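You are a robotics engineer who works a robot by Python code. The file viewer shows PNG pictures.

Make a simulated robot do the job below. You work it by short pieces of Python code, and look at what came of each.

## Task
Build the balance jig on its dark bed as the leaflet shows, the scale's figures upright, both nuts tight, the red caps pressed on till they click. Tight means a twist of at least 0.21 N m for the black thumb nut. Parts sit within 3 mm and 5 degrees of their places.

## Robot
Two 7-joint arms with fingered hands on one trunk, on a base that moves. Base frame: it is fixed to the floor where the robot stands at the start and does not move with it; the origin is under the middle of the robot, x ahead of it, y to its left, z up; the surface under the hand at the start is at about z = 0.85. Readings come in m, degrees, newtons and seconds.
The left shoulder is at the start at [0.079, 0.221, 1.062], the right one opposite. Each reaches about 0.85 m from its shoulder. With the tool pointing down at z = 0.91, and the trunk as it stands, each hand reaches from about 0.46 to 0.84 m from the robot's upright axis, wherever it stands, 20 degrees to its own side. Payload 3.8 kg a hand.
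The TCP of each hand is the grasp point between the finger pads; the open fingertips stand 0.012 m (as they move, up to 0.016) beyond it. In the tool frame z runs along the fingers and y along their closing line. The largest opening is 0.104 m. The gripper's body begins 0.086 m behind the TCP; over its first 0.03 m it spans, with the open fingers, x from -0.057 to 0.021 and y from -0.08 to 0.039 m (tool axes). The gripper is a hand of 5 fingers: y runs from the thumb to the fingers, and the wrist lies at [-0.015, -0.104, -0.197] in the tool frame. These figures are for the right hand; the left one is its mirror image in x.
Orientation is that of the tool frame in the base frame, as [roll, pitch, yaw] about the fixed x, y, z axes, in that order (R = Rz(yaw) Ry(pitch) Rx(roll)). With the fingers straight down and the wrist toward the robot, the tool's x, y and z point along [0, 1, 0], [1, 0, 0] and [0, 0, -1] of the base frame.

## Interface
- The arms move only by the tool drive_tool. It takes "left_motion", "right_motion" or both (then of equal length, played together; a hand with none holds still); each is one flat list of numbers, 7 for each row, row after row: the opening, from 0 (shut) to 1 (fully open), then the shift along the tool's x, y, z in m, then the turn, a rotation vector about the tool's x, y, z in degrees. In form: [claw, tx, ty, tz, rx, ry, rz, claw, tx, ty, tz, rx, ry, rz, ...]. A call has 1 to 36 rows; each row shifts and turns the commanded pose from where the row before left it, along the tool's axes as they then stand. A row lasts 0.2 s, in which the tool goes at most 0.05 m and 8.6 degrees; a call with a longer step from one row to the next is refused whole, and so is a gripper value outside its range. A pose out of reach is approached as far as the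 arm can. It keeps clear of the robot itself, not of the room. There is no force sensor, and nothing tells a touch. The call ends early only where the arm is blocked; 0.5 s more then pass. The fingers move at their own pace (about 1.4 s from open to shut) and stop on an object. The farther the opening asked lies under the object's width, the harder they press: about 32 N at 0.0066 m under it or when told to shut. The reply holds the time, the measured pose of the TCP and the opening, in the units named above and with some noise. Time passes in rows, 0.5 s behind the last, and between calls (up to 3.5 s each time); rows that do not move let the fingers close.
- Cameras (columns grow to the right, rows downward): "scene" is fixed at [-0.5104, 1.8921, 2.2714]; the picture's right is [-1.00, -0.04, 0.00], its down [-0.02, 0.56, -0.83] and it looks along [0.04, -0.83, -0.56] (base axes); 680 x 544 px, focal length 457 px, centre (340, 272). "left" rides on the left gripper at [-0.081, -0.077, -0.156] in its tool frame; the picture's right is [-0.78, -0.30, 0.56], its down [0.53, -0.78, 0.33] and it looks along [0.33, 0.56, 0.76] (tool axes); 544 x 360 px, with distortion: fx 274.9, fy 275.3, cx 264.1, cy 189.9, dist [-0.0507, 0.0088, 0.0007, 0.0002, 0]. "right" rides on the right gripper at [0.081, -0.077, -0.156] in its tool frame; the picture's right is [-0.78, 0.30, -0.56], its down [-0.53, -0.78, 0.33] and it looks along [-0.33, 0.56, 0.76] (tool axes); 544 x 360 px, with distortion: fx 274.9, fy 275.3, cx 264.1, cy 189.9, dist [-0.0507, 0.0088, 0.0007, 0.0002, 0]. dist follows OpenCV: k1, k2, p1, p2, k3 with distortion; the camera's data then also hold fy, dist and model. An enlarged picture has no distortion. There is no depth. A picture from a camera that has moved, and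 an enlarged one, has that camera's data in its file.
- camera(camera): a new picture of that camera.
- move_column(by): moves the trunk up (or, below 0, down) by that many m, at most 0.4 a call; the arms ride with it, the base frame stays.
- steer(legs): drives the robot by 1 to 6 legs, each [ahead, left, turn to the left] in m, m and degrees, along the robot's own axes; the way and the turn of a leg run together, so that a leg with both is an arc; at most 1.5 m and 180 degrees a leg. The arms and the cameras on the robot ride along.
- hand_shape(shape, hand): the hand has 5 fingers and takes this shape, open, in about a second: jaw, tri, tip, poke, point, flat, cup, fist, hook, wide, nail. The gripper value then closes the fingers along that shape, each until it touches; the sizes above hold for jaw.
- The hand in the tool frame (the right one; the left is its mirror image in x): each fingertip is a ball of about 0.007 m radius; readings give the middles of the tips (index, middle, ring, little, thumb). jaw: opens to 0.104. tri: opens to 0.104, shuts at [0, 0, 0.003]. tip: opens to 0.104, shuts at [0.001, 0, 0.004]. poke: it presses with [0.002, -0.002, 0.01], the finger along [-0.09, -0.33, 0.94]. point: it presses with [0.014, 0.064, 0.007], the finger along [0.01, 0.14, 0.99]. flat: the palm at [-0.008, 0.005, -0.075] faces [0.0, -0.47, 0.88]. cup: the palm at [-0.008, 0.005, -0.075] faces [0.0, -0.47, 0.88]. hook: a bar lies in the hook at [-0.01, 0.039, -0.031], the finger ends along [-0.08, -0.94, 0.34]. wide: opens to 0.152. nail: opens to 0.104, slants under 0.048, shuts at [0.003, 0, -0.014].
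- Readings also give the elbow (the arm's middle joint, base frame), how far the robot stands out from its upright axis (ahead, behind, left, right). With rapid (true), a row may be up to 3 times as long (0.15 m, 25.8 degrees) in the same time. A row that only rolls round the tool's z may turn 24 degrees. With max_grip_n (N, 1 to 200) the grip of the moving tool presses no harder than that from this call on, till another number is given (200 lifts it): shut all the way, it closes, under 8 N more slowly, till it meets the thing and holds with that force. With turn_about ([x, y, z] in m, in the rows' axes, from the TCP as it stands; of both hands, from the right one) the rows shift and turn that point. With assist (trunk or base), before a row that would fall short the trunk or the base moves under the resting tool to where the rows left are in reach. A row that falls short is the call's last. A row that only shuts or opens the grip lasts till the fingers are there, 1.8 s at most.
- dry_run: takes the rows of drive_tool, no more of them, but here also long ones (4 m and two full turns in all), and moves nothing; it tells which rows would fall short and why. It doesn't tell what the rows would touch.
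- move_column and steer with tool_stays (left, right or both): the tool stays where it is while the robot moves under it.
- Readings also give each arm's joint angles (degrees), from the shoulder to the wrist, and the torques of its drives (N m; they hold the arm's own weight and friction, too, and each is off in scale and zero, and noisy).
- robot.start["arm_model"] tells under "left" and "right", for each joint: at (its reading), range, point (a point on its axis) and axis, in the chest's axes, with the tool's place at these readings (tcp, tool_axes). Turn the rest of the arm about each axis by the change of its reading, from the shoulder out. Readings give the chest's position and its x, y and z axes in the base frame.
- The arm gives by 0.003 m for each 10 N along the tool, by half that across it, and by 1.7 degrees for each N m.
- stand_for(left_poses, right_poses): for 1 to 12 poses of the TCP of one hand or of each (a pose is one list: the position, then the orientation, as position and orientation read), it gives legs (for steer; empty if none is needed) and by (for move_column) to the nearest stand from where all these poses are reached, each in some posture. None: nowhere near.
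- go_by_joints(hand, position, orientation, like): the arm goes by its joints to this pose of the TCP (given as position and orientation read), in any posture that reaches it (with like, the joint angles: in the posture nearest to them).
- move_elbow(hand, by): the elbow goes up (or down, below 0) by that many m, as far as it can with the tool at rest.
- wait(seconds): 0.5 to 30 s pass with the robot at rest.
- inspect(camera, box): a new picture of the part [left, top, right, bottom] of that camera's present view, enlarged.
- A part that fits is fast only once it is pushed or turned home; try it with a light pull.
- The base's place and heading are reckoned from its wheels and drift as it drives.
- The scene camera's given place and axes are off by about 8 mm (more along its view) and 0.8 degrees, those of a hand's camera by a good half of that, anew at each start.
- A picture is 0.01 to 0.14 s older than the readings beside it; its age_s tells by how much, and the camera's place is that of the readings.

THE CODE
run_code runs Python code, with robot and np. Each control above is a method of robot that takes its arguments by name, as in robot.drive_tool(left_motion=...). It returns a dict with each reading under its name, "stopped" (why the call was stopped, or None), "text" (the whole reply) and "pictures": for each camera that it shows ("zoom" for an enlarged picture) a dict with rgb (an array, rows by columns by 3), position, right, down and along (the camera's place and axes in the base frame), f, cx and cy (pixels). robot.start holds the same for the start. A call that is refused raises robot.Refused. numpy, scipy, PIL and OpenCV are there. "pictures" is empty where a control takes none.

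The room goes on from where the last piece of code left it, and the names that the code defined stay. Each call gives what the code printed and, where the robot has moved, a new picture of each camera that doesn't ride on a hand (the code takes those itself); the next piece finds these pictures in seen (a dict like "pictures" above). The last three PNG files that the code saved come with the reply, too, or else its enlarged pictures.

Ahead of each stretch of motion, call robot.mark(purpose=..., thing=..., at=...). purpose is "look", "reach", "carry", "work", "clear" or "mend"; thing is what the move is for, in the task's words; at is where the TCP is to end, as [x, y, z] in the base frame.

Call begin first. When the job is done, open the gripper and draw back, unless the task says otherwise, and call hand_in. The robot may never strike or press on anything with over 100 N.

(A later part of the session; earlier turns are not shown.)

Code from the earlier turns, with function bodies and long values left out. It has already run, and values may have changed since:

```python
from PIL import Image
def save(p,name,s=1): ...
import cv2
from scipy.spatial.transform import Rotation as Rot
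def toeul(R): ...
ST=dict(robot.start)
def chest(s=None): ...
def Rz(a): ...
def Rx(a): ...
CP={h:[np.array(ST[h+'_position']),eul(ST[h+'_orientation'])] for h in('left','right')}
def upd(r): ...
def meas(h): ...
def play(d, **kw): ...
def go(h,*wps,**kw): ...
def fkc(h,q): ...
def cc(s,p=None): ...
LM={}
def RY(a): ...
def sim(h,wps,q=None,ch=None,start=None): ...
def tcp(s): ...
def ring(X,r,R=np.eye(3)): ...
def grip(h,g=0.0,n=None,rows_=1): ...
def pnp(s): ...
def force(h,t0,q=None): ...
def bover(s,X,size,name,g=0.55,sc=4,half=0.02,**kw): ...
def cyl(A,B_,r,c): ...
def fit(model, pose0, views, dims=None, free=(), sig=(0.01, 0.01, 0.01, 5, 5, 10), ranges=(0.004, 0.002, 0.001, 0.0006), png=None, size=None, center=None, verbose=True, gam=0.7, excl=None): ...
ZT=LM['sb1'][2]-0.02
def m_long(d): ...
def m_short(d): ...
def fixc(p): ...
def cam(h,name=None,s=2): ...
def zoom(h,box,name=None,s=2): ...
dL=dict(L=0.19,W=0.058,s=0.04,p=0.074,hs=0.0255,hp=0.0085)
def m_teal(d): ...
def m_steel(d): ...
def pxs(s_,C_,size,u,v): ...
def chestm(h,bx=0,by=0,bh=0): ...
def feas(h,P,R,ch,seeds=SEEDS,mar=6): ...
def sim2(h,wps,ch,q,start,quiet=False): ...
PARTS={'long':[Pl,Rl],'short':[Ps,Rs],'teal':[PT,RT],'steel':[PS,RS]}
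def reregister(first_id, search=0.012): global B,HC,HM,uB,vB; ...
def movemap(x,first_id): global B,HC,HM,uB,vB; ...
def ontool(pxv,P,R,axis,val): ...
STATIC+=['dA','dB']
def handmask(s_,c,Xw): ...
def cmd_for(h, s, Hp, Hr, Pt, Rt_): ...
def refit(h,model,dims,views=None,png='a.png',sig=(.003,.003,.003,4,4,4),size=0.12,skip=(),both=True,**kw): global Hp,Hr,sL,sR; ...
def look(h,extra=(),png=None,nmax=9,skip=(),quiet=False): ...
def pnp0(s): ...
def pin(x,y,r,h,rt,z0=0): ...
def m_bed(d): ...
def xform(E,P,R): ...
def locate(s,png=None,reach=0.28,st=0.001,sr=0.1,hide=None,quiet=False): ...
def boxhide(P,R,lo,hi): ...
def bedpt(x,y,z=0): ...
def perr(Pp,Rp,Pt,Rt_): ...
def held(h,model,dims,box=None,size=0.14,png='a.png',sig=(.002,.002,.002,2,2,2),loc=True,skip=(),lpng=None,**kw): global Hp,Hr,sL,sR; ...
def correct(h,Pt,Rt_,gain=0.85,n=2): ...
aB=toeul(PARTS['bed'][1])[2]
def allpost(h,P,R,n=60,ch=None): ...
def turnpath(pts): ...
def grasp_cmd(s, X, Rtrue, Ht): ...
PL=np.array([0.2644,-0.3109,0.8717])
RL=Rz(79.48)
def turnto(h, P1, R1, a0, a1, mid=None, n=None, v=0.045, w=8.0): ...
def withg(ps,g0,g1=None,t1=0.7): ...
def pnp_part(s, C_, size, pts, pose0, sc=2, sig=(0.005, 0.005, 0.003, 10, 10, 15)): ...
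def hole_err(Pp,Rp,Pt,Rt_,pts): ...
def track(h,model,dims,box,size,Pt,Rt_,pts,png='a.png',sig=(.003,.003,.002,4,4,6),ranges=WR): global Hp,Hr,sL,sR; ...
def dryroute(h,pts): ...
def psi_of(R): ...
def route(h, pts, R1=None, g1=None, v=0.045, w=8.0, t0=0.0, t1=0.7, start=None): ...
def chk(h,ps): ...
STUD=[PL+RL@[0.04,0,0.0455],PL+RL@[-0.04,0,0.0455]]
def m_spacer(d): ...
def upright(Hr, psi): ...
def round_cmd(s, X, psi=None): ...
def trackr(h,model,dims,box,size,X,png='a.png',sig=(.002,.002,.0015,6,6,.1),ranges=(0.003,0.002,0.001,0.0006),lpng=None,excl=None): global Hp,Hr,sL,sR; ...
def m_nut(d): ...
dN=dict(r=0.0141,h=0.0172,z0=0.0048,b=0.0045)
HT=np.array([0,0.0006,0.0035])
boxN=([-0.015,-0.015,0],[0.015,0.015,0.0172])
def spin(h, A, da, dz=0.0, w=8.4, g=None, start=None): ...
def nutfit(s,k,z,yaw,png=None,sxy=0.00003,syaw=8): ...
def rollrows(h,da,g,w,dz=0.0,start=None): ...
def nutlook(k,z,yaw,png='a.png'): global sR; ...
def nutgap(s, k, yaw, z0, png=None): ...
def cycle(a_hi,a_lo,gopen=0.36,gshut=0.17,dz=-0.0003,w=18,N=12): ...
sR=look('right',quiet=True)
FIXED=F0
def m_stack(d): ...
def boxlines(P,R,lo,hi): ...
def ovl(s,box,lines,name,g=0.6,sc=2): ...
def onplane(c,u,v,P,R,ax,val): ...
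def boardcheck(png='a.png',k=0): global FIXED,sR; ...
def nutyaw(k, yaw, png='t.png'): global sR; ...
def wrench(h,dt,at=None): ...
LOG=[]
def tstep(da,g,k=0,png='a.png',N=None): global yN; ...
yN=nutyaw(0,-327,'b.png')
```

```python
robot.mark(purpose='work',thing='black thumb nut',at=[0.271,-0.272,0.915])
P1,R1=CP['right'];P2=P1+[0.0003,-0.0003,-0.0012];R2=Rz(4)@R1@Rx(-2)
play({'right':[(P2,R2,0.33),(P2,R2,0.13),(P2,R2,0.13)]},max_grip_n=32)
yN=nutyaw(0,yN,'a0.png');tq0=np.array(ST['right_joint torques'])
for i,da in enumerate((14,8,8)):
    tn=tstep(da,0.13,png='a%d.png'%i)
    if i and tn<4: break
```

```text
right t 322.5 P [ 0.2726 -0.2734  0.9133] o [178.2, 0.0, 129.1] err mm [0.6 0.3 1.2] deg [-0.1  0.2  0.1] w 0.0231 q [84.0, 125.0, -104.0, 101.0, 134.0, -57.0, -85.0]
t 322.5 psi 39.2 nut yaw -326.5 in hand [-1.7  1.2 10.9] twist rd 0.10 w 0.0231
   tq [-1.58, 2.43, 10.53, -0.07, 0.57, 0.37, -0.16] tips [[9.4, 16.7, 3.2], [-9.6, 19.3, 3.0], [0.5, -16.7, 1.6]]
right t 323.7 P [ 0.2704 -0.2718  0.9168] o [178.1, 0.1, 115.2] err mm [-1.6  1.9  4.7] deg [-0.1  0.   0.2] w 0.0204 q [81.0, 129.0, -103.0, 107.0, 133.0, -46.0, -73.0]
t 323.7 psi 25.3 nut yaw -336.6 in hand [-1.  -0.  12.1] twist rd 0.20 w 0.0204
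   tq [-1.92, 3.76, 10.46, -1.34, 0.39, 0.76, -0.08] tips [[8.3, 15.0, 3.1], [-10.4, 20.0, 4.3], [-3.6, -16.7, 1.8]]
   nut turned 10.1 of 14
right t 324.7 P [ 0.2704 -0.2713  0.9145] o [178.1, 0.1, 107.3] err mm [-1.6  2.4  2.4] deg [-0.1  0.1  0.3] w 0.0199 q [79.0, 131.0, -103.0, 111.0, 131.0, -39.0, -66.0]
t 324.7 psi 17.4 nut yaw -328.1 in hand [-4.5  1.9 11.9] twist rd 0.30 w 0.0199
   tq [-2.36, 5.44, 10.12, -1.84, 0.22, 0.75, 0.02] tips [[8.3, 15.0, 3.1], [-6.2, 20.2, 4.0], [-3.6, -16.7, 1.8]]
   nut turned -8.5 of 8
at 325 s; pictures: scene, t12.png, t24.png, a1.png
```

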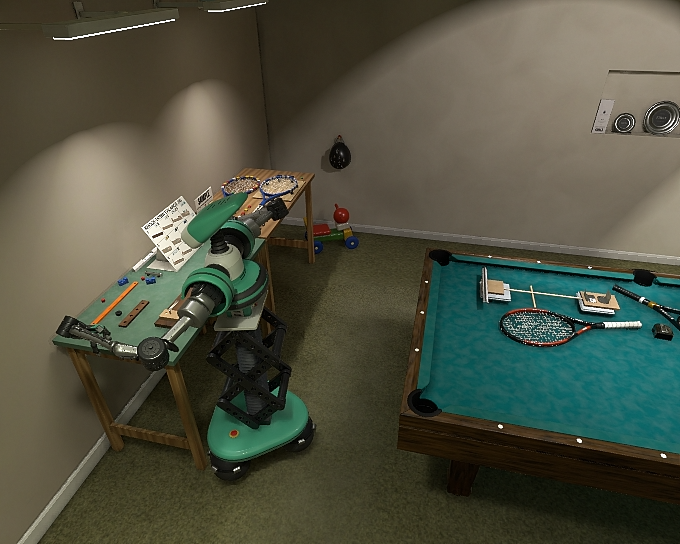

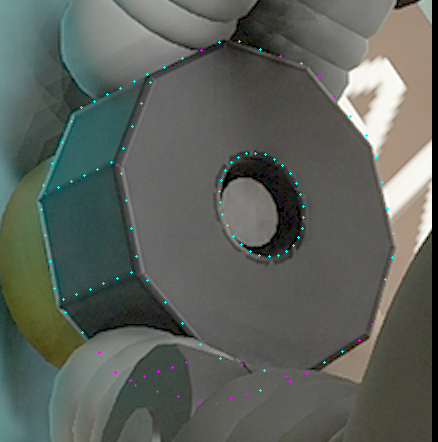

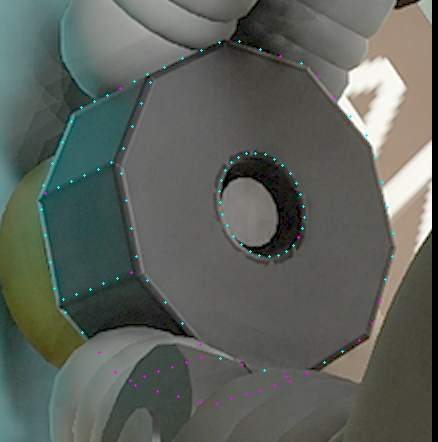

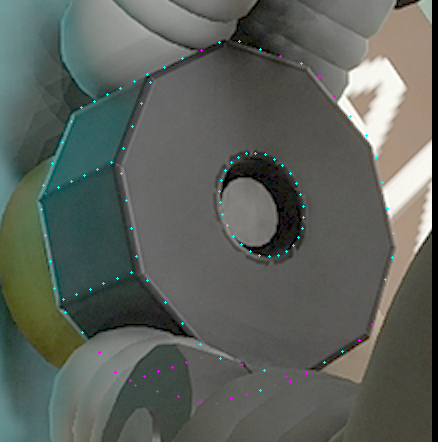

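```python
def vistwist():
    global FIXED
    s=look('right',quiet=True);F0=dict(FIXED);FIXED={'bed':F0['bed']}
    locate(s,reach=0.4,hide=boxhide(PL,RL,[-0.095,-0.029,0],[0.095,0.029,0.05]),quiet=True,sr=0.5);FIXED=F0;P,R=tcp(s)
    return Rot.from_matrix(R@s['cmd'][1].T).as_rotvec(degrees=True),P-s['cmd'][0]
def sample(n):
    T=[np.array(ST['right_joint torques'])];O=[Rot.from_matrix(meas('right')[1]@CP['right'][1].T).as_rotvec(degrees=True)]
    for i in range(n-1):
        upd(robot.wait(seconds=0.5));T.append(np.array(ST['right_joint torques']));O.append(Rot.from_matrix(meas('right')[1]@CP['right'][1].T).as_rotvec(degrees=True))
    return np.array(T),np.array(O)
vA=vistwist();TA,OA=sample(3);vA2=vistwist();yN=nutyaw(0,yN,'a0.png')
grip('right',0.34,rows_=2);TB,OB=sample(3);vB=vistwist();yN=nutyaw(0,yN,'a1.png')
print(TA,TB,OA.round(2),OB.round(2),vA,vA2,vB,sep='\n')
x,sd=wrench('right',TA.mean(0)-TB.mean(0));print('wrench',x.round(2),sd.round(2))
c,C=chest();p,r,pts,ax=fkc('right',np.radians(ST['right_joint angles']));print('j7 axis',(C@ax[6]).round(2),'lever',(C@np.cross(ax[6],p-pts[6])).round(3))
```

```text
t 325.8 psi 17.4 nut yaw -328.7 in hand [-3.3  1.4 11.5] twist rd 0.40 w 0.0192
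   tq [-1.9, 4.34, 9.7, -1.97, 0.45, 0.53, 0.05] tips [[10.5, 15.4, 3.5], [-6.2, 20.2, 4.0], [1.2, -17.5, 1.6]]
right t 327.5 P [ 0.2714 -0.2719  0.9151] o [178.1, -0.1, 107.0] err mm [-0.6  1.8  3. ] deg [0.1 0.1 0. ] w 0.036 q [79.0, 131.0, -103.0, 110.0, 131.0, -38.0, -65.0]
t 328.5 psi 17.1 nut yaw -328.8 in hand [-2.2  0.4 11.6] twist rd 0.00 w 0.036
   tq [-2.58, 4.32, 8.87, -0.28, 0.39, 0.17, -0.11] tips [[8.6, 25.8, 4.0], [-8.2, 24.9, 4.6], [0.2, -25.7, 2.9]]
[[-2.36  5.44 10.12 -1.84  0.22  0.75  0.02]
 [-2.08  4.65 10.   -2.38  0.3   0.67 -0.03]
 [-1.9   4.34  9.7  -1.97  0.45  0.53  0.05]]
[[-2.52  4.14  8.89 -0.29  0.38  0.17 -0.11]
 [-2.55  4.05  8.89 -0.35  0.38  0.16 -0.11]
 [-2.58  4.32  8.87 -0.28  0.39  0.17 -0.11]]
[[-0.13  0.07  0.3 ]
 [-0.13  0.07  0.3 ]
 [-0.22  0.04  0.4 ]]
[[0.07 0.12 0.  ]
 [0.07 0.12 0.  ]
 [0.07 0.12 0.  ]]
(array([-0.1   ,  0.0512,  0.2619]), array([-0.0012,  0.0025,  0.0025]))
(array([-0.1669,  0.0219,  0.3618]), array([-0.0013,  0.0021,  0.0023]))
(array([-0.1003,  0.0471, -0.023 ]), array([-0.0011,  0.0015,  0.0023]))
wrench [-0.12 -2.61  1.91  0.06  0.06 -0.19] [0.87 0.71 1.17 0.14 0.13 0.1 ]
j7 axis [ 0.6   0.18 -0.78] lever [0.001 0.037 0.009]
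at 329 s; pictures: scene, t12.png, t24.png, a1.png
```

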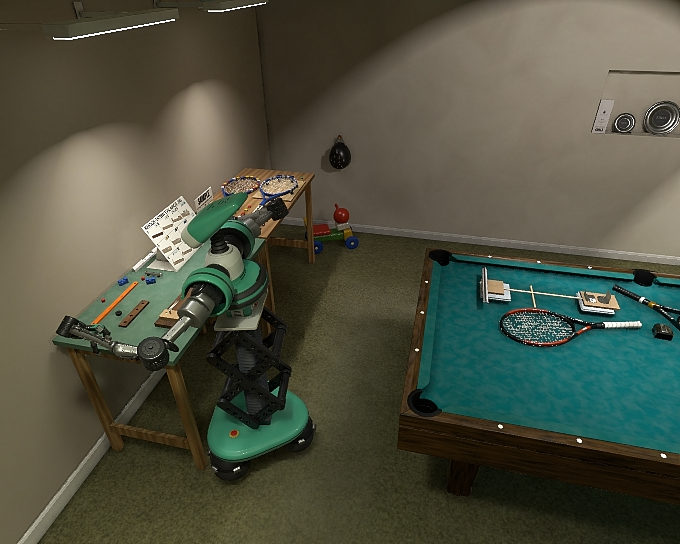

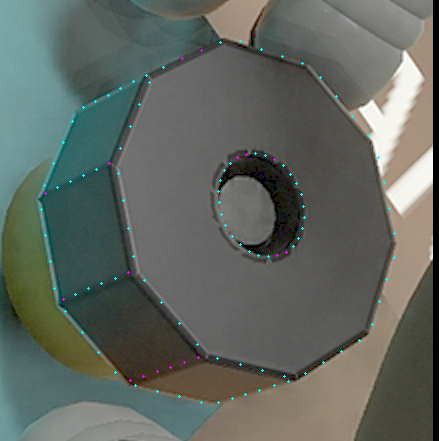

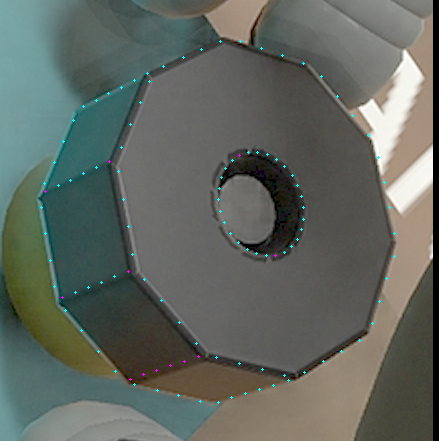

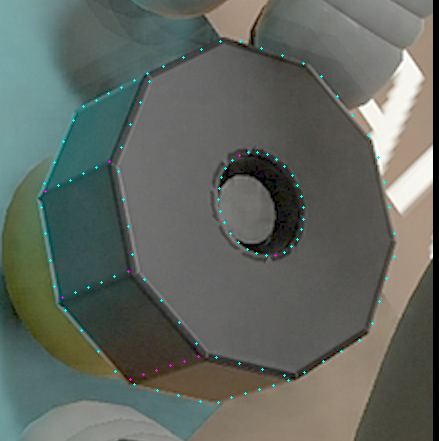

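```python
def wrench(h,dt,q=None,dz=0.004):
    c,C=chest();p,r,pts,ax=fkc(h,np.radians(ST[h+'_joint angles'] if q is None else q));p=p+r@[0,0,dz];J=np.vstack([C@np.cross(ax,p-pts).T,C@ax.T])
    sd=np.hypot([0.25,0.25,0.15,0.15,0.03,0.03,0.01],0.07*dt);A=np.vstack([J.T/sd[:,None],np.diag(1/np.array([10,10,10,.04,.04,1.0]))])
    x=np.linalg.lstsq(A,np.r_[dt/sd,np.zeros(6)],rcond=None)[0];return x,np.sqrt(np.diag(np.linalg.inv(A.T@A))),(A@x-np.r_[dt/sd,np.zeros(6)])[:7]
for t in TA:
    x,sd,res=wrench('right',t-TB.mean(0));print('F',x[:3].round(1),'F tool',(CP['right'][1].T@x[:3]).round(1),'M',x[3:].round(3),'sd',sd[5].round(3),'res',res.round(1))
```

```text
F [-0.8 -2.9  2.4] F tool [-2.5 -1.5 -2.4] M [-0.01   0.024 -0.278] sd 0.03 res [ 0.1  0.9 -1.3 -0.8  1.1  0.3 -0.5]
F [-0.3 -2.6  2.1] F tool [-2.4 -1.  -2.1] M [ 0.027  0.02  -0.183] sd 0.028 res [-0.6  2.7 -0.6  3.2 -0.1  1.1 -0.1]
F [-0.2 -1.6  1.9] F tool [-1.5 -0.6 -1.9] M [ 0.036  0.017 -0.231] sd 0.03 res [-1.4  2.9 -0.1  3.7 -0.3  1.1 -0.1]
at 329 s; pictures: none, as the robot has not moved
```

```python
P1,R1=CP['right'];R2=Rz(35-psi_of(R1))@R1;P2=P1+R1@[-0.0032,0,0]
play({'right':[(P1+(P2-P1)*0.5,Rz(8)@R1,0.34),(P2,Rz(16)@R1,0.34),(P2,R2,0.34)]})
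tqb=np.array(ST['right_joint torques'])
play({'right':[(P2,R2,0.12)]+[(P2,R2,0.12)]*4},max_grip_n=28)
yN=nutyaw(0,yN,'a0.png')
def tstep2(da,g,k=0,png='a.png',w=16):
    global yN
    play({'right':rollrows('right',-da,g,w)});y0=yN
    yN=nutyaw(k,yN-da/3,png);print('   nut turned %.1f of %d'%(y0-yN,da),'tau7 over idle %.2f'%(ST['right_joint torques'][6]+0.11));return y0-yN
tstep2(16,0.12,png='a1.png');tstep2(8,0.12,png='a2.png')
```

```text
right t 329.4 P [ 0.2715 -0.2784  0.9142] o [178.0, 0.2, 124.9] err mm [-1.4 -1.7  2.1] deg [-0.2 -0.1 -0.1] w 0.036 q [84.0, 126.0, -104.0, 102.0, 134.0, -54.0, -82.0]
right t 331.5 P [ 0.273  -0.2767  0.915 ] o [178.1, 0.2, 124.7] err mm [0.1 0.  2.9] deg [-0.2 -0.  -0.3] w 0.0182 q [84.0, 126.0, -104.0, 102.0, 134.0, -54.0, -82.0]
t 331.5 psi 34.8 nut yaw -327.0 in hand [ 3.2 -0.1 11.4] twist rd -0.30 w 0.0182
   tq [-2.24, 3.21, 8.34, 0.27, 0.5, -0.21, -0.08] tips [[9.0, 18.6, 3.6], [-9.8, 15.1, 2.8], [-1.3, -18.7, 2.2]]
right t 333.0 P [ 0.2732 -0.2764  0.915 ] o [178.1, -0.1, 109.4] err mm [0.3 0.3 2.9] deg [0.1 0.1 0.4] w 0.0161 q [80.0, 130.0, -103.0, 108.0, 131.0, -41.0, -68.0]
t 333.0 psi 19.5 nut yaw -329.3 in hand [ 2.  -0.2 11.4] twist rd 0.40 w 0.0161
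   tq [-2.67, 5.03, 8.17, -2.11, 0.22, 0.17, -0.01] tips [[10.4, 17.0, 4.4], [-8.8, 16.3, 3.6], [-4.3, -17.9, 2.9]]
   nut turned 2.3 of 16 tau7 over idle 0.10
right t 333.7 P [ 0.2727 -0.2757  0.9149] o [177.9, -0.1, 101.6] err mm [-0.2  1.   2.8] deg [ 0.1 -0.1  0.6] w 0.0169 q [77.0, 132.0, -102.0, 112.0, 130.0, -34.0, -60.0]
t 333.7 psi 11.8 nut yaw -331.0 in hand [ 0.9  0.  11.3] twist rd 0.60 w 0.0169
   tq [-3.13, 6.56, 9.28, -2.03, 0.1, 0.61, 0.13] tips [[8.3, 16.0, 3.9], [-8.8, 16.1, 4.4], [-1.0, -19.1, 2.6]]
   nut turned 1.7 of 8 tau7 over idle 0.24
at 334 s; pictures: scene, t12.png, t24.png, a2.png
```

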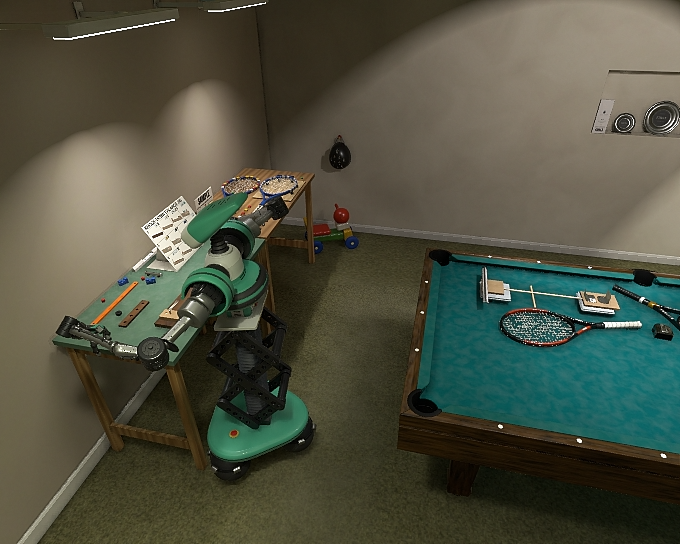

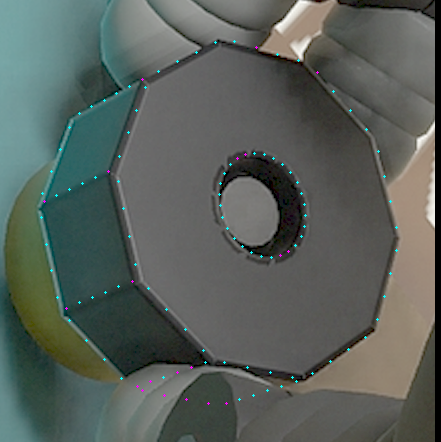

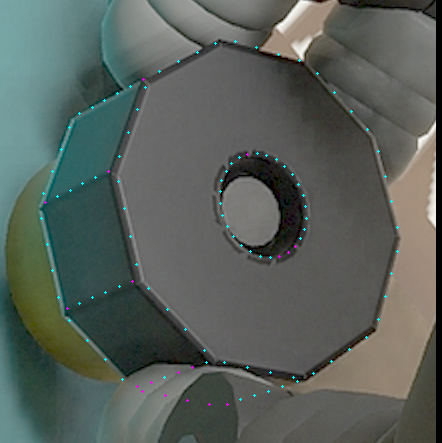

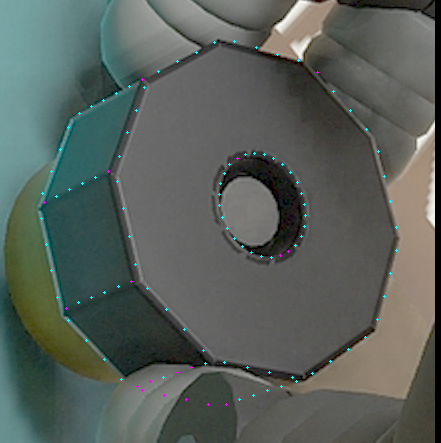

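```python
tstep2(6,0.12,png='a0.png');vA=vistwist();tA=np.array(ST['right_joint torques'])
grip('right',0.34,rows_=2);tB=np.array(ST['right_joint torques']);vB=vistwist();yN=nutyaw(0,yN,'a1.png')
x,sd,res=wrench('right',tA-tB);print('F tool',(CP['right'][1].T@x[:3]).round(1),'M',x[3:].round(3),'sd',sd[5].round(3),'| by twist %.2f'%((vA[0][2]-vB[0][2])/1.7))
Pp,Rp=boardcheck()
```

```text
right t 334.4 P [ 0.2719 -0.2741  0.9141] o [178.2, -0.1, 95.8] err mm [-1.   2.6  2. ] deg [0.1 0.2 0.8] w 0.0167 q [73.0, 133.0, -101.0, 115.0, 128.0, -28.0, -52.0]
t 334.4 psi 5.7 nut yaw -331.5 in hand [-0.5  0.1 11.4] twist rd 0.80 w 0.0167
   tq [-3.05, 7.71, 9.46, -3.02, 0.15, 0.89, 0.15] tips [[10.2, 14.9, 4.5], [-10.7, 17.6, 3.8], [-2.9, -18.1, 2.9]]
   nut turned 0.6 of 6 tau7 over idle 0.26
right t 336.1 P [ 0.2718 -0.277   0.9139] o [178.1, -0.1, 95.0] err mm [-1.1 -0.3  1.8] deg [0.1 0.1 0. ] w 0.0353 q [73.0, 133.0, -101.0, 115.0, 128.0, -28.0, -52.0]
t 336.1 psi 5.0 nut yaw -329.9 in hand [ 2.1 -0.1 10.8] twist rd 0.00 w 0.0353
   tq [-2.72, 5.22, 8.77, -0.56, 0.26, 0.28, -0.09] tips [[9.2, 25.0, 4.1], [-8.9, 23.5, 3.7], [-0.6, -24.8, 2.6]]
F tool [-3.1 -2.6 -3.1] M [ 0.004 -0.003 -0.465] sd 0.036 | by twist 0.62
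  located: tcp [ 0.2721 -0.2761  0.9139] shift [0.  0.2 0.2] -cmd [-0.9  0.6  1.8] deg [ 0.01  0.14 -0.05] 6 tiles
board off mm [-0.2 -1.3 -0.1] [-0.19 -0.02 -1.58] stud [ 0.8 -1.5 -0.1] teal yaw 2.0
at 336 s; pictures: scene, t24.png, a1.png, a.png
```

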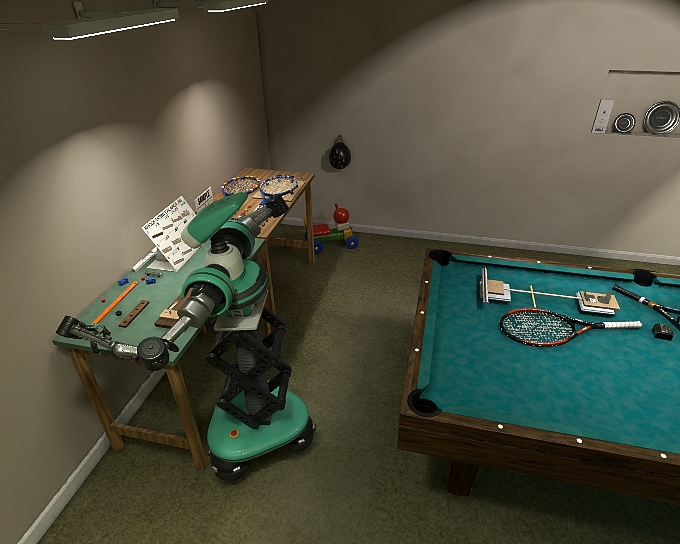

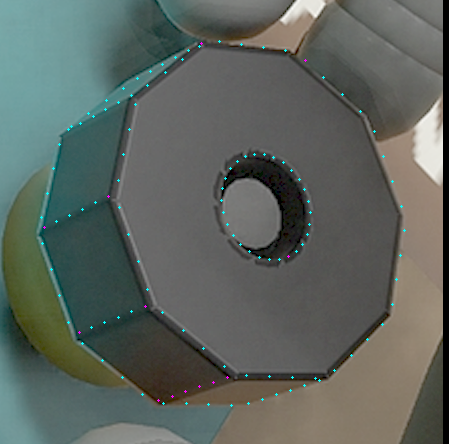

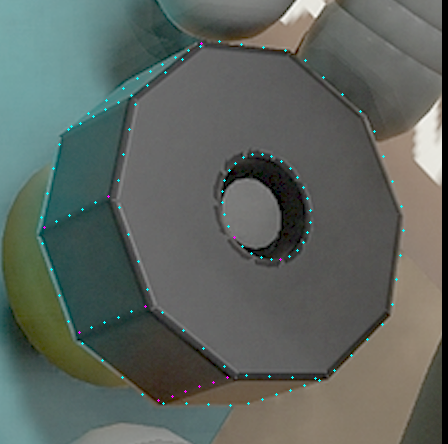

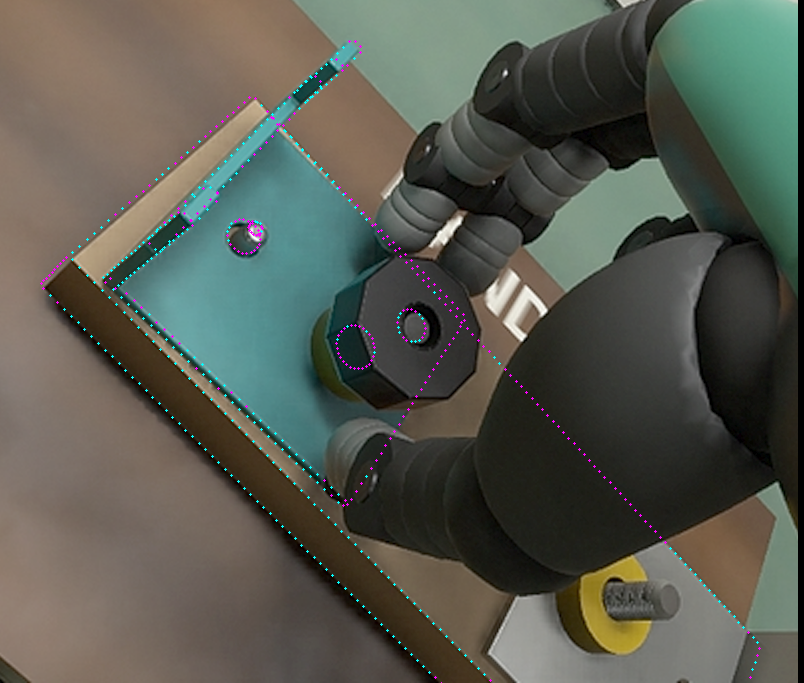

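```python
PLn,RLn=Pp.copy(),Rz(toeul(Rp)[2]);PLn[2]=PL[2]
def setboard(Pn_,Rn_):
    global PL,RL,STUD
    for k in('teal','steel','sp0','sp1'):
        PARTS[k]=[Pn_+Rn_@RL.T@(PARTS[k][0]-PL),Rn_@RL.T@PARTS[k][1]]
    PL,RL=Pn_.copy(),Rn_.copy();PARTS['long']=[PL,RL];STUD=[PL+RL@[0.04,0,0.0455],PL+RL@[-0.04,0,0.0455]]
PLc,RLc=np.array([0.2642,-0.3114,0.8717]),Rz(aB+90)
setboard(PLn,RLn);PARTS['teal']=[PL+RL@[0.074,0,0.02],RL@Rz(182)];FIXED.pop('sp0')
robot.mark(purpose='clear',thing='black thumb nut',at=[0.28,-0.265,0.965])
P0=CP['right'][0].copy()
go('right',dict(P=P0+[0,0,0.02],n=1),dict(P=P0+[0.004,0.001,0.052],n=1))
sR=look('right',quiet=True);F0=dict(FIXED);FIXED={'bed':F0['bed']};locate(sR,reach=0.35,hide=boxhide(PL,RL,[-0.095,-0.029,0],[0.095,0.029,0.05]));FIXED=F0
Pp,Rp,_=fit(m_long,(PL,RL),[sR],dL,sig=(.002,.002,.0002,.2,.2,2),png='b.png',excl=lambda s_,c,X:handmask(s_,c,X)|boxhide(PL,RL,[0.02,-0.027,0.0205],[0.09,0.027,0.045])(X,c['position']),size=0.2);perr(Pp,Rp,PLc,RLc)
N2=LM['n2'].copy();aN=25;Ph=np.r_[N2[:2],0.896]
robot.mark(purpose='reach',thing='black thumb nut',at=[*N2[:2].round(3).tolist(),0.864])
ps=route('right',[([0.35,-0.19,0.985],9),([0.56,0.06,0.975],19),(Ph+[-0.012,-0.014,0.035],aN),(Ph,aN)],R1=RY(aN)@Rx(-1.5),g1=0.35)
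if chk('right',ps): play({'right':ps})
sR=look('right',extra=['n2'],png='o.png')
best=[]
for a in(0,12,24):
    Pp,Rp,d_=fit(m_nut,(np.r_[N2[:2],ZT],Rz(a)),[sR],dN,sig=(.002,.002,.0001,.1,.1,15),png='a%d.png'%a,excl=handmask,size=0.04,ranges=(0.003,0.002,0.001,0.0006),gam=0.45);best.append((Pp,Rp,d_))
Image.fromarray(np.hstack([cv2.resize(np.array(Image.open('a%d.png'%a)),(450,450)) for a in(0,12,24)])).save('a.png');save(sR['p'],'r.png',2)
```

```text
right t 337.1 P [ 0.2762 -0.2753  0.9652] o [178.2, 0.0, 95.0] err mm [-0.7  0.4  1.1] deg [-0.   0.2  0. ] w 0.0353 q [70.0, 137.0, -92.0, 118.0, 128.0, -33.0, -47.0]
  located: tcp [ 0.2763 -0.2743  0.9657] shift [0.1 0.4 0.6] -cmd [-0.7  1.4  1.6] deg [-0.11  0.17 -0.07] 5 tiles
fit P [ 0.2639 -0.3131  0.8717] rpy [ 0.07 -0.03 77.9 ] moved mm [-0.4 -0.9  0. ] deg [0.  0.1 0. ] sd [0.06 0.05 0.09] [0.09 0.1  0.04] {}
ERR mm [-0.3 -1.7  0. ] deg [ 0.05  0.06 -1.54]
15 rows: every row is in reach
right 
right t 340.6 P [0.6669 0.1914 0.8982] o [178.8, 0.0, 115.1] err mm [-0.3 -0.8  2.2] deg [-0.1  0.3  0.1] w 0.0358 q [53.0, 23.0, -46.0, 78.0, 40.0, -64.0, 11.0]
snap 214 right used {'n2': 0.03, 'sc1': 0.01, 'c4': 0.08, 'c1': 0.1} not [] 
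   tcp [0.667  0.1935 0.8981] -cmd mm [-0.2  1.3  2.1] deg [-0.11  0.26  0.21] -rd [ 0.1  2.1 -0.1]
fit P [0.6674 0.1922 0.8497] rpy [ 0.    0.   14.88] moved mm [ 0.2 -0.  -0. ] deg [ 0.   0.  14.9] sd [0.06 0.05 0.06] [0.06 0.06 0.42] {}
fit P [0.6674 0.1921 0.8497] rpy [ 0.    0.   17.87] moved mm [ 0.2 -0.  -0. ] deg [0.  0.  5.9] sd [0.06 0.05 0.06] [0.06 0.06 0.37] {}
fit P [0.6673 0.1921 0.8497] rpy [ 0.    0.   17.77] moved mm [ 0.2 -0.1 -0. ] deg [ 0.   0.  -6.2] sd [0.06 0.05 0.06] [0.06 0.06 0.37] {}
at 341 s; pictures: scene, a24.png, a.png, r.png
```

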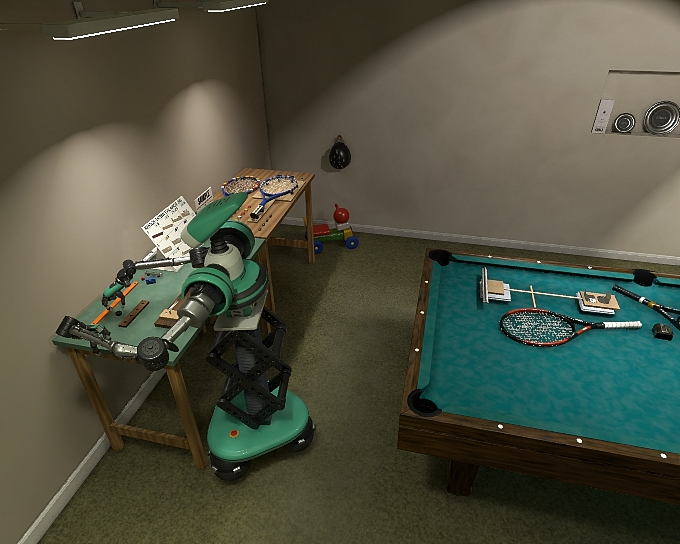

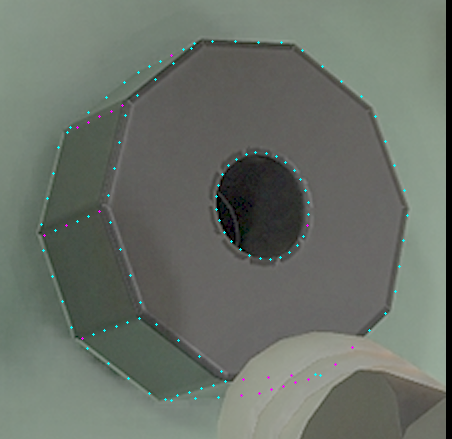

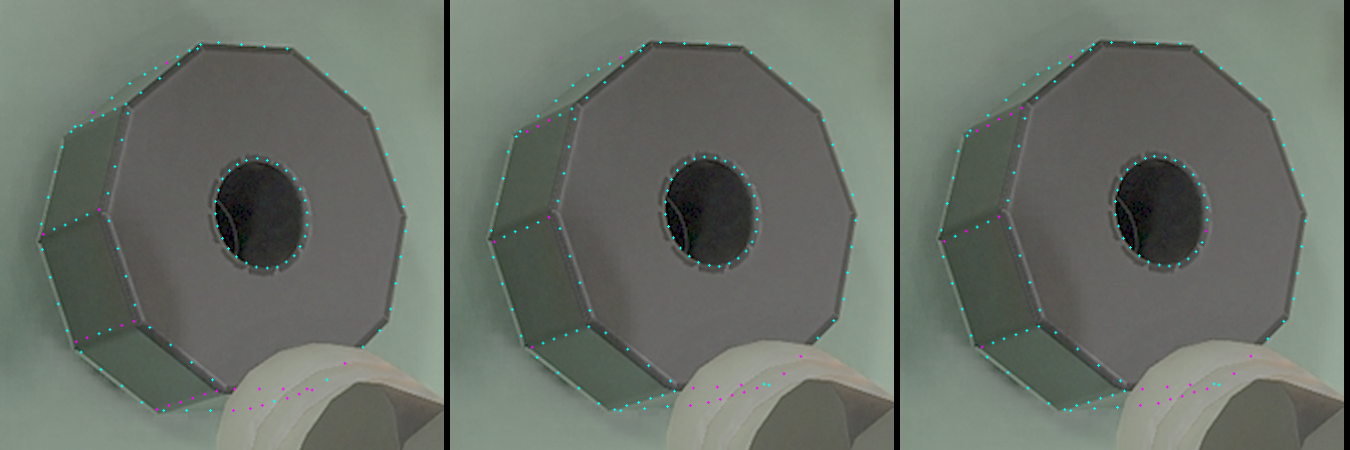

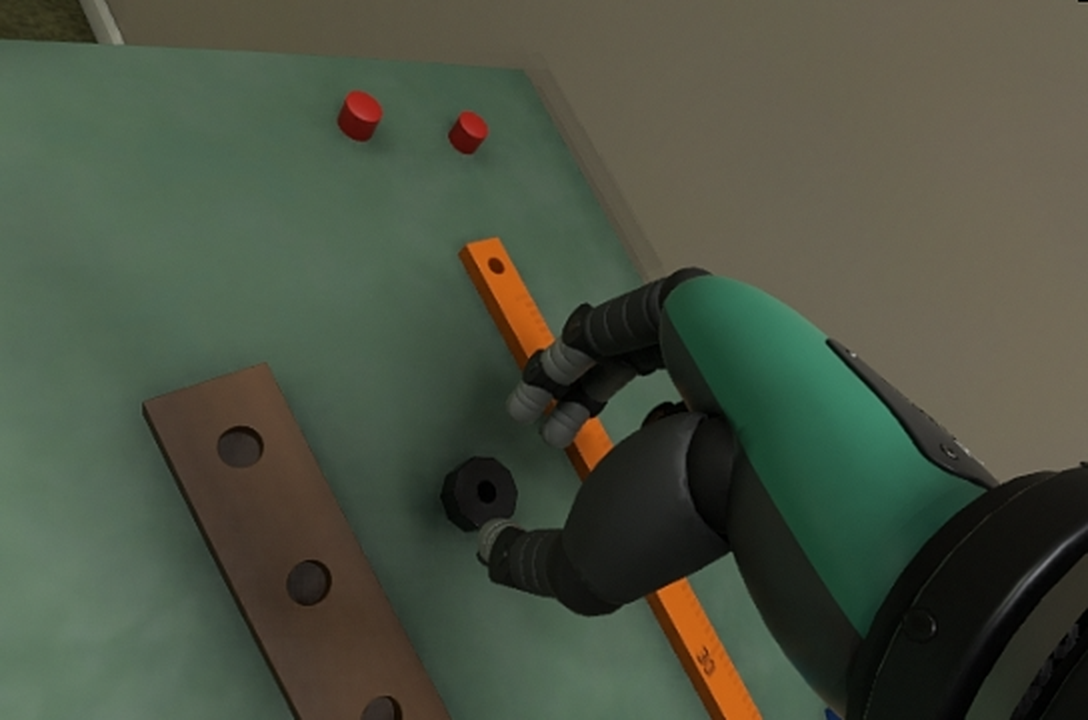

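```python
S_n2=sR
for b in ([205,100,296,160],[300,290,391,350],[160,35,251,95]):
    t=zoom('right',b);t['k']=6;S_n2['z'].append(t)
Pb,Rb=best[1][0].copy(),Rz(17.8);aN=17.8
Pg,Rg=grasp_cmd(sR,Pb+[0,0,0.0118],RY(aN)@Rx(-1.5),HT);print(Pg)
go('right',dict(P=Pg+[0,0,0.012],R=Rg,g=0.33,n=2),dict(P=Pg,n=2))
sR=look('right',extra=['n2'],quiet=True);P,R=tcp(sR);e=R.T@(Pb+[0,0,0.0118]-P)-HT;print('nut off the grip centre',(e*1000).round(1))
if np.linalg.norm(e[:2])>0.002 or abs(e[2])>0.0015: go('right',dict(d=R@e*0.7,n=1))
grip('right',0.17,10,rows_=2);STATIC.remove('n2')
n1H=STUD[1]+[0,0,0.002]
robot.mark(purpose='carry',thing='black thumb nut',at=n1H.round(3).tolist())
sR=look('right',quiet=True);P,R=tcp(sR);Hp,Hr=R.T@(Pb-P),R.T@Rb
go('right',dict(d=[0,0,0.02],n=2))
Pp,Rp=held('right',m_nut,dN,size=0.04,loc=False,sig=(.002,.002,.0007,6,6,8),ranges=(0.003,0.002,0.001,0.0006),gam=0.45)
print((Hp*1000).round(1),(Hr[:,2]).round(3),toeul(Hr),ST['right_fingertips'],ST['right_width'])
ps=dryroute('right',[(CP['right'][0],aN),([0.6,0.12,0.97],20),([0.40,-0.2,0.99],35),(n1H+[0,0,0.06],46),(n1H,46),(n1H,-62),(n1H,46),(n1H,-62)])
q=sim('right',[(p,r) for p,r,g in ps])
```

```text
[0.6669 0.1906 0.8629]
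right t 342.4 P [0.6663 0.1902 0.8651] o [178.4, 0.2, 107.4] err mm [-0.6 -0.4  2.2] deg [-0.2  0.1 -0.2] w 0.0358 q [50.0, 22.0, -47.0, 77.0, 32.0, -62.0, 21.0]
nut off the grip centre [ 1.2  0.8 -0.4]
right t 343.7 P [0.6662 0.1903 0.8652] o [178.4, 0.2, 107.4] err mm [-0.7 -0.3  2.3] deg [-0.2  0.1 -0.2] w 0.0244 q [50.0, 22.0, -47.0, 77.0, 32.0, -62.0, 21.0]
right t 344.6 P [0.6655 0.1897 0.8846] o [178.4, 0.2, 107.4] err mm [-1.4 -0.9  1.7] deg [-0.2  0.1 -0.2] w 0.0235 q [51.0, 22.0, -46.0, 79.0, 33.0, -64.0, 21.0]
snap 217 right used {'sc1': 0.02, 'c4': 0.03, 'c1': 0.03} not [] 
   tcp [0.6659 0.1902 0.8846] -cmd mm [-1.  -0.4  1.7] deg [-0.21  0.07 -0.17] -rd [0.4 0.5 0. ]
fit P [0.6669 0.1917 0.8695] rpy [-0.59 -0.12 13.2 ] moved mm [-0.2 -0.   0. ] deg [-0.6 -0.2 -4.6] sd [0.28 0.13 0.31] [0.39 0.44 0.37] {}
[ 1.2  1.  15.2] [ 0.007  0.028 -1.   ] [179.4756  -1.5415  94.2249] [[0.0082, 0.0187, 0.0037], [-0.0092, 0.0168, 0.003], [-0.0246, -0.0065, -0.065], [-0.0365, -0.007, -0.0698], [0.0003, -0.0191, 0.0032]] 0.0235
21 every row is in reach
right 
[0.6334 0.1553 0.9265] q [49.0, 30.0, -43.0, 91.0, 39.0, -72.0, 20.0] err 0.0000 worst 0.0000 elbow [ 0.28 -0.07  1.05]
[0.6  0.12 0.97] q [48.0, 39.0, -38.0, 102.0, 45.0, -77.0, 19.0] err 0.0000 worst 0.0000 elbow [ 0.26 -0.11  1.06]
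[0.55  0.04  0.975] q [36.0, 56.0, -28.0, 112.0, 59.0, -72.0, 12.0] err 0.0001 worst 0.0001 elbow [ 0.19 -0.18  1.08]
[ 0.5  -0.04  0.98] q [13.0, 80.0, -11.0, 117.0, 80.0, -56.0, 1.0] err 0.0002 worst 0.0002 elbow [ 0.11 -0.23  1.17]
[ 0.45  -0.12   0.985] q [26.0, 111.0, -40.0, 115.0, 122.0, -34.0, -33.0] err 0.0000 worst 0.0002 elbow [ 0.06 -0.22  1.3 ]
[ 0.4  -0.2   0.99] q [41.0, 116.0, -59.0, 108.0, 140.0, -42.0, -61.0] err 0.0001 worst 0.0002 elbow [ 0.02 -0.22  1.31]
[ 0.3279 -0.2756  0.9846] q [51.0, 120.0, -73.0, 98.0, 150.0, -55.0, -85.0] err 0.0000 worst 0.0000 elbow [-0.01 -0.21  1.31]
[ 0.2559 -0.3513  0.9792] q [55.0, 120.0, -83.0, 81.0, 154.0, -71.0, -103.0] err 0.0000 worst 0.0000 elbow [-0.02 -0.21  1.29]
[ 0.2559 -0.3513  0.9192] q [57.0, 114.0, -91.0, 79.0, 156.0, -65.0, -109.0] err 0.0000 worst 0.0000 elbow [ 0.   -0.22  1.27]
[ 0.2559 -0.3513  0.9192] q [55.0, 123.0, -93.0, 92.0, 162.0, -44.0, -92.0] err 0.0000 worst 0.0000 elbow [-0.03 -0.2   1.3 ]
[ 0.2559 -0.3513  0.9192] q [50.0, 129.0, -93.0, 104.0, 162.0, -20.0, -69.0] err 0.0000 worst 0.0001 elbow [-0.04 -0.19  1.33]
[ 0.2559 -0.3513  0.9192] q [28.0, 132.0, -83.0, 115.0, 162.0, 3.0, -38.0] err 0.0000 worst 0.0002 elbow [ 0.01 -0.18  1.38]
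[ 0.2559 -0.3513  0.9192] q [-15.0, 143.0, -64.0, 121.0, 162.0, 19.0, 13.0] err 0.0000 worst 0.0000 elbow [ 0.16 -0.14  1.42]
[ 0.2559 -0.3513  0.9192] q [21.0, 133.0, -81.0, 115.0, 122.0, 6.0, 6.0] err 0.0002 worst 0.0002 elbow [ 0.03 -0.18  1.39]
[ 0.2559 -0.3513  0.9192] q [79.0, 132.0, -103.0, 104.0, 119.0, -32.0, -38.0] err 0.0001 worst 0.0001 elbow [-0.09 -0.18  1.25]
[ 0.2559 -0.3513  0.9192] q [92.0, 127.0, -106.0, 92.0, 127.0, -55.0, -71.0] err 0.0000 worst 0.0001 elbow [-0.08 -0.19  1.21]
[ 0.2559 -0.3513  0.9192] q [97.0, 117.0, -108.0, 79.0, 130.0, -75.0, -95.0] err 0.0000 worst 0.0000 elbow [-0.03 -0.22  1.2 ]
[ 0.2559 -0.3513  0.9192] q [93.0, 127.0, -106.0, 92.0, 127.0, -55.0, -71.0] err 0.0000 worst 0.0000 elbow [-0.08 -0.19  1.21]
[ 0.2559 -0.3513  0.9192] q [80.0, 132.0, -103.0, 104.0, 118.0, -32.0, -38.0] err 0.0002 worst 0.0002 elbow [-0.1  -0.18  1.25]
[ 0.2559 -0.3513  0.9192] q [47.0, 132.0, -91.0, 115.0, 70.0, -11.0, 45.0] err 0.0002 worst 0.0002 elbow [-0.04 -0.18  1.34]
[ 0.2559 -0.3513  0.9192] q [69.0, 130.0, -97.0, 121.0, 47.0, -43.0, 80.0] err 0.0001 worst 0.0001 elbow [-0.08 -0.18  1.28]
at 345 s; pictures: scene, a.png
```

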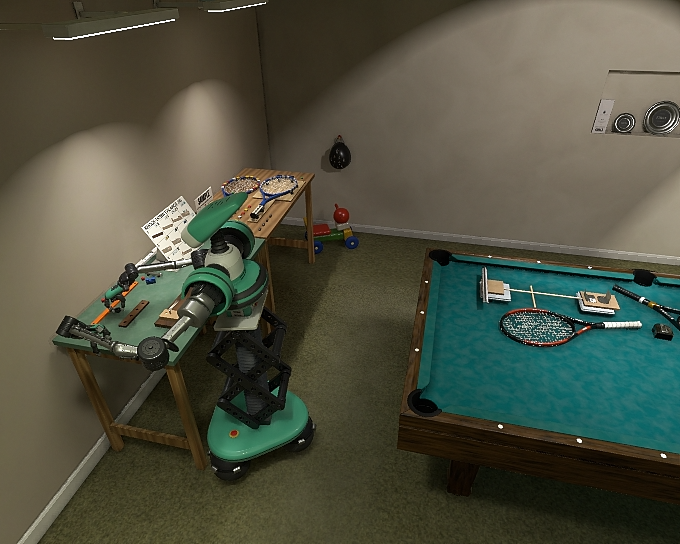

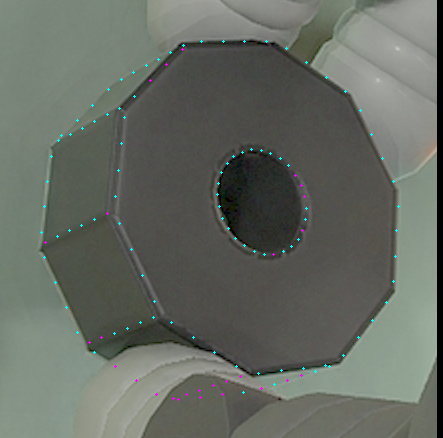

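```python
setboard(np.array([0.2640,-0.3128,0.8717]),Rz(77.9))
FIXED['nut0']=(m_nut,dN);PARTS['nut0']=[np.r_[STUD[0][:2],0.9027],Rz(-330)]
aS=44
Pn,Rn=round_cmd(sR,STUD[1]+[0,0,0.006],aS);Pn+=[0.0,0,0];print(Pn)
ps=route('right',[(CP['right'][0]+[-0.004,-0.004,0.035],aN+1),([0.60,0.10,0.965],22),([0.40,-0.2,0.98],35),(Pn+[0.014,0.012,0.03],aS),(Pn,aS)],R1=Rn,v=0.042)
if chk('right',ps): play({'right':ps})
NS=(.0015,.0015,.0003,3,3,6)
Pp,Rp=trackr('right',m_nut,dN,boxN,0.04,STUD[1],lpng='l.png',sig=NS)
```

```text
[ 0.2565 -0.3534  0.9367]
19 rows: every row is in reach
right 
right t 349.0 P [ 0.2566 -0.3557  0.9388] o [178.2, -0.6, 134.1] err mm [ 0.1 -2.3  2.1] deg [ 0.1 -0.1 -0.1] w 0.0241 q [71.0, 116.0, -95.0, 78.0, 148.0, -70.0, -101.0]
t 349.0 in hand [ 1.7  0.9 15.2] [ 0.002  0.032 -0.999] tips [[9.0, 20.1, 3.7], [-9.2, 16.8, 3.0], [0.3, -19.1, 3.2]] w 0.0241 tcp-cmd [ 0.5 -0.2  2.9] tcp-rd [0.4 2.1 0.7]
   ERR mm [1.  0.6 7.2] axis [ 0.009 -0.006  1.   ]
at 349 s; pictures: scene, l.png, a.png
```

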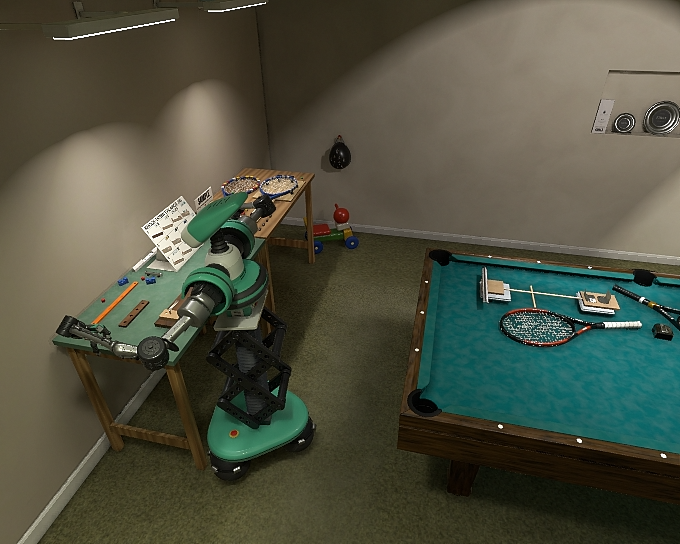

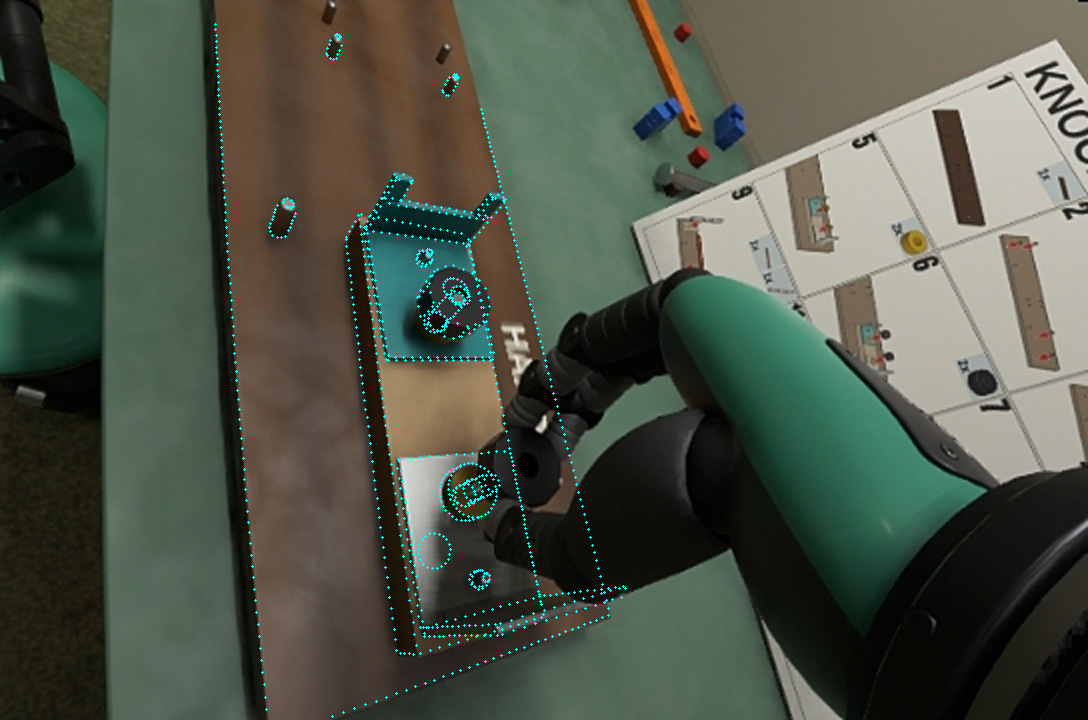

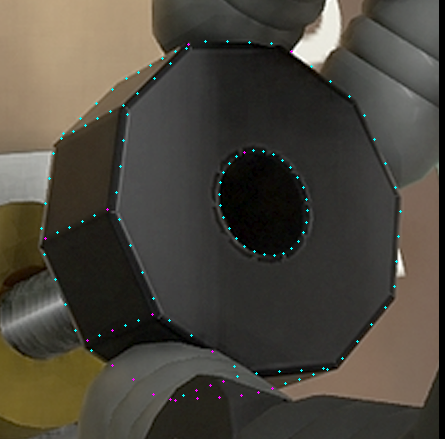

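```python
bover(sR,STUD[1]-[0,0,0.008],0.04,'b.png',half=0.02,sc=3,lines=cyl(STUD[1]-[0,0,0.0145],STUD[1]-[0,0,0.001],0.004,cc(sR))+[ring(STUD[1]-[0,0,0.0145],0.011)])
go('right',dict(d=[-0.0007,-0.0004,-0.0058],n=2))
Pp,Rp=trackr('right',m_nut,dN,boxN,0.04,STUD[1],sig=NS)
e=Pp-STUD[1];t0=np.array(ST['right_joint torques'])
if np.linalg.norm(e[:2])<0.001:
    go('right',dict(d=[-e[0]*0.5,-e[1]*0.5,-0.0055-e[2]],n=2));print('force',force('right',t0).round(1))
    Pp,Rp=trackr('right',m_nut,dN,boxN,0.04,STUD[1],sig=(.0015,.0015,.001,3,3,6))
```

```text
right t 349.6 P [ 0.2574 -0.3532  0.9337] o [178.5, -0.6, 134.1] err mm [1.6 0.6 2.8] deg [-0.1  0.2 -0.1] w 0.0235 q [71.0, 116.0, -96.0, 78.0, 148.0, -70.0, -102.0]
t 349.6 in hand [ 1.4  0.3 15.1] [ 0.026  0.044 -0.999] tips [[9.0, 20.1, 3.7], [-9.2, 16.8, 3.0], [0.3, -19.1, 3.2]] w 0.0235 tcp-cmd [ 0.1 -0.2  3.7] tcp-rd [-1.5 -0.8  0.9]
   ERR mm [-0.3 -0.5  2.3] axis [0.003 0.023 1.   ]
right t 350.4 P [ 0.2555 -0.3531  0.9267] o [178.4, -0.5, 134.1] err mm [-0.5  0.4  3.7] deg [-0.1  0.  -0.1] w 0.0235 q [72.0, 115.0, -97.0, 77.0, 148.0, -69.0, -103.0]
force [-0.6 -0.3  0.7]
t 350.4 in hand [ 1.5 -0.2 14.6] [ 0.03   0.051 -0.998] tips [[9.0, 20.1, 3.7], [-9.2, 16.8, 3.0], [0.3, -19.1, 3.2]] w 0.0235 tcp-cmd [-0.4 -0.4  3.1] tcp-rd [ 0.1 -0.8 -0.5]
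   ERR mm [-1.  -0.6 -5.7] axis [0.004 0.03  1.   ]
at 351 s; pictures: scene, b.png, a.png
```

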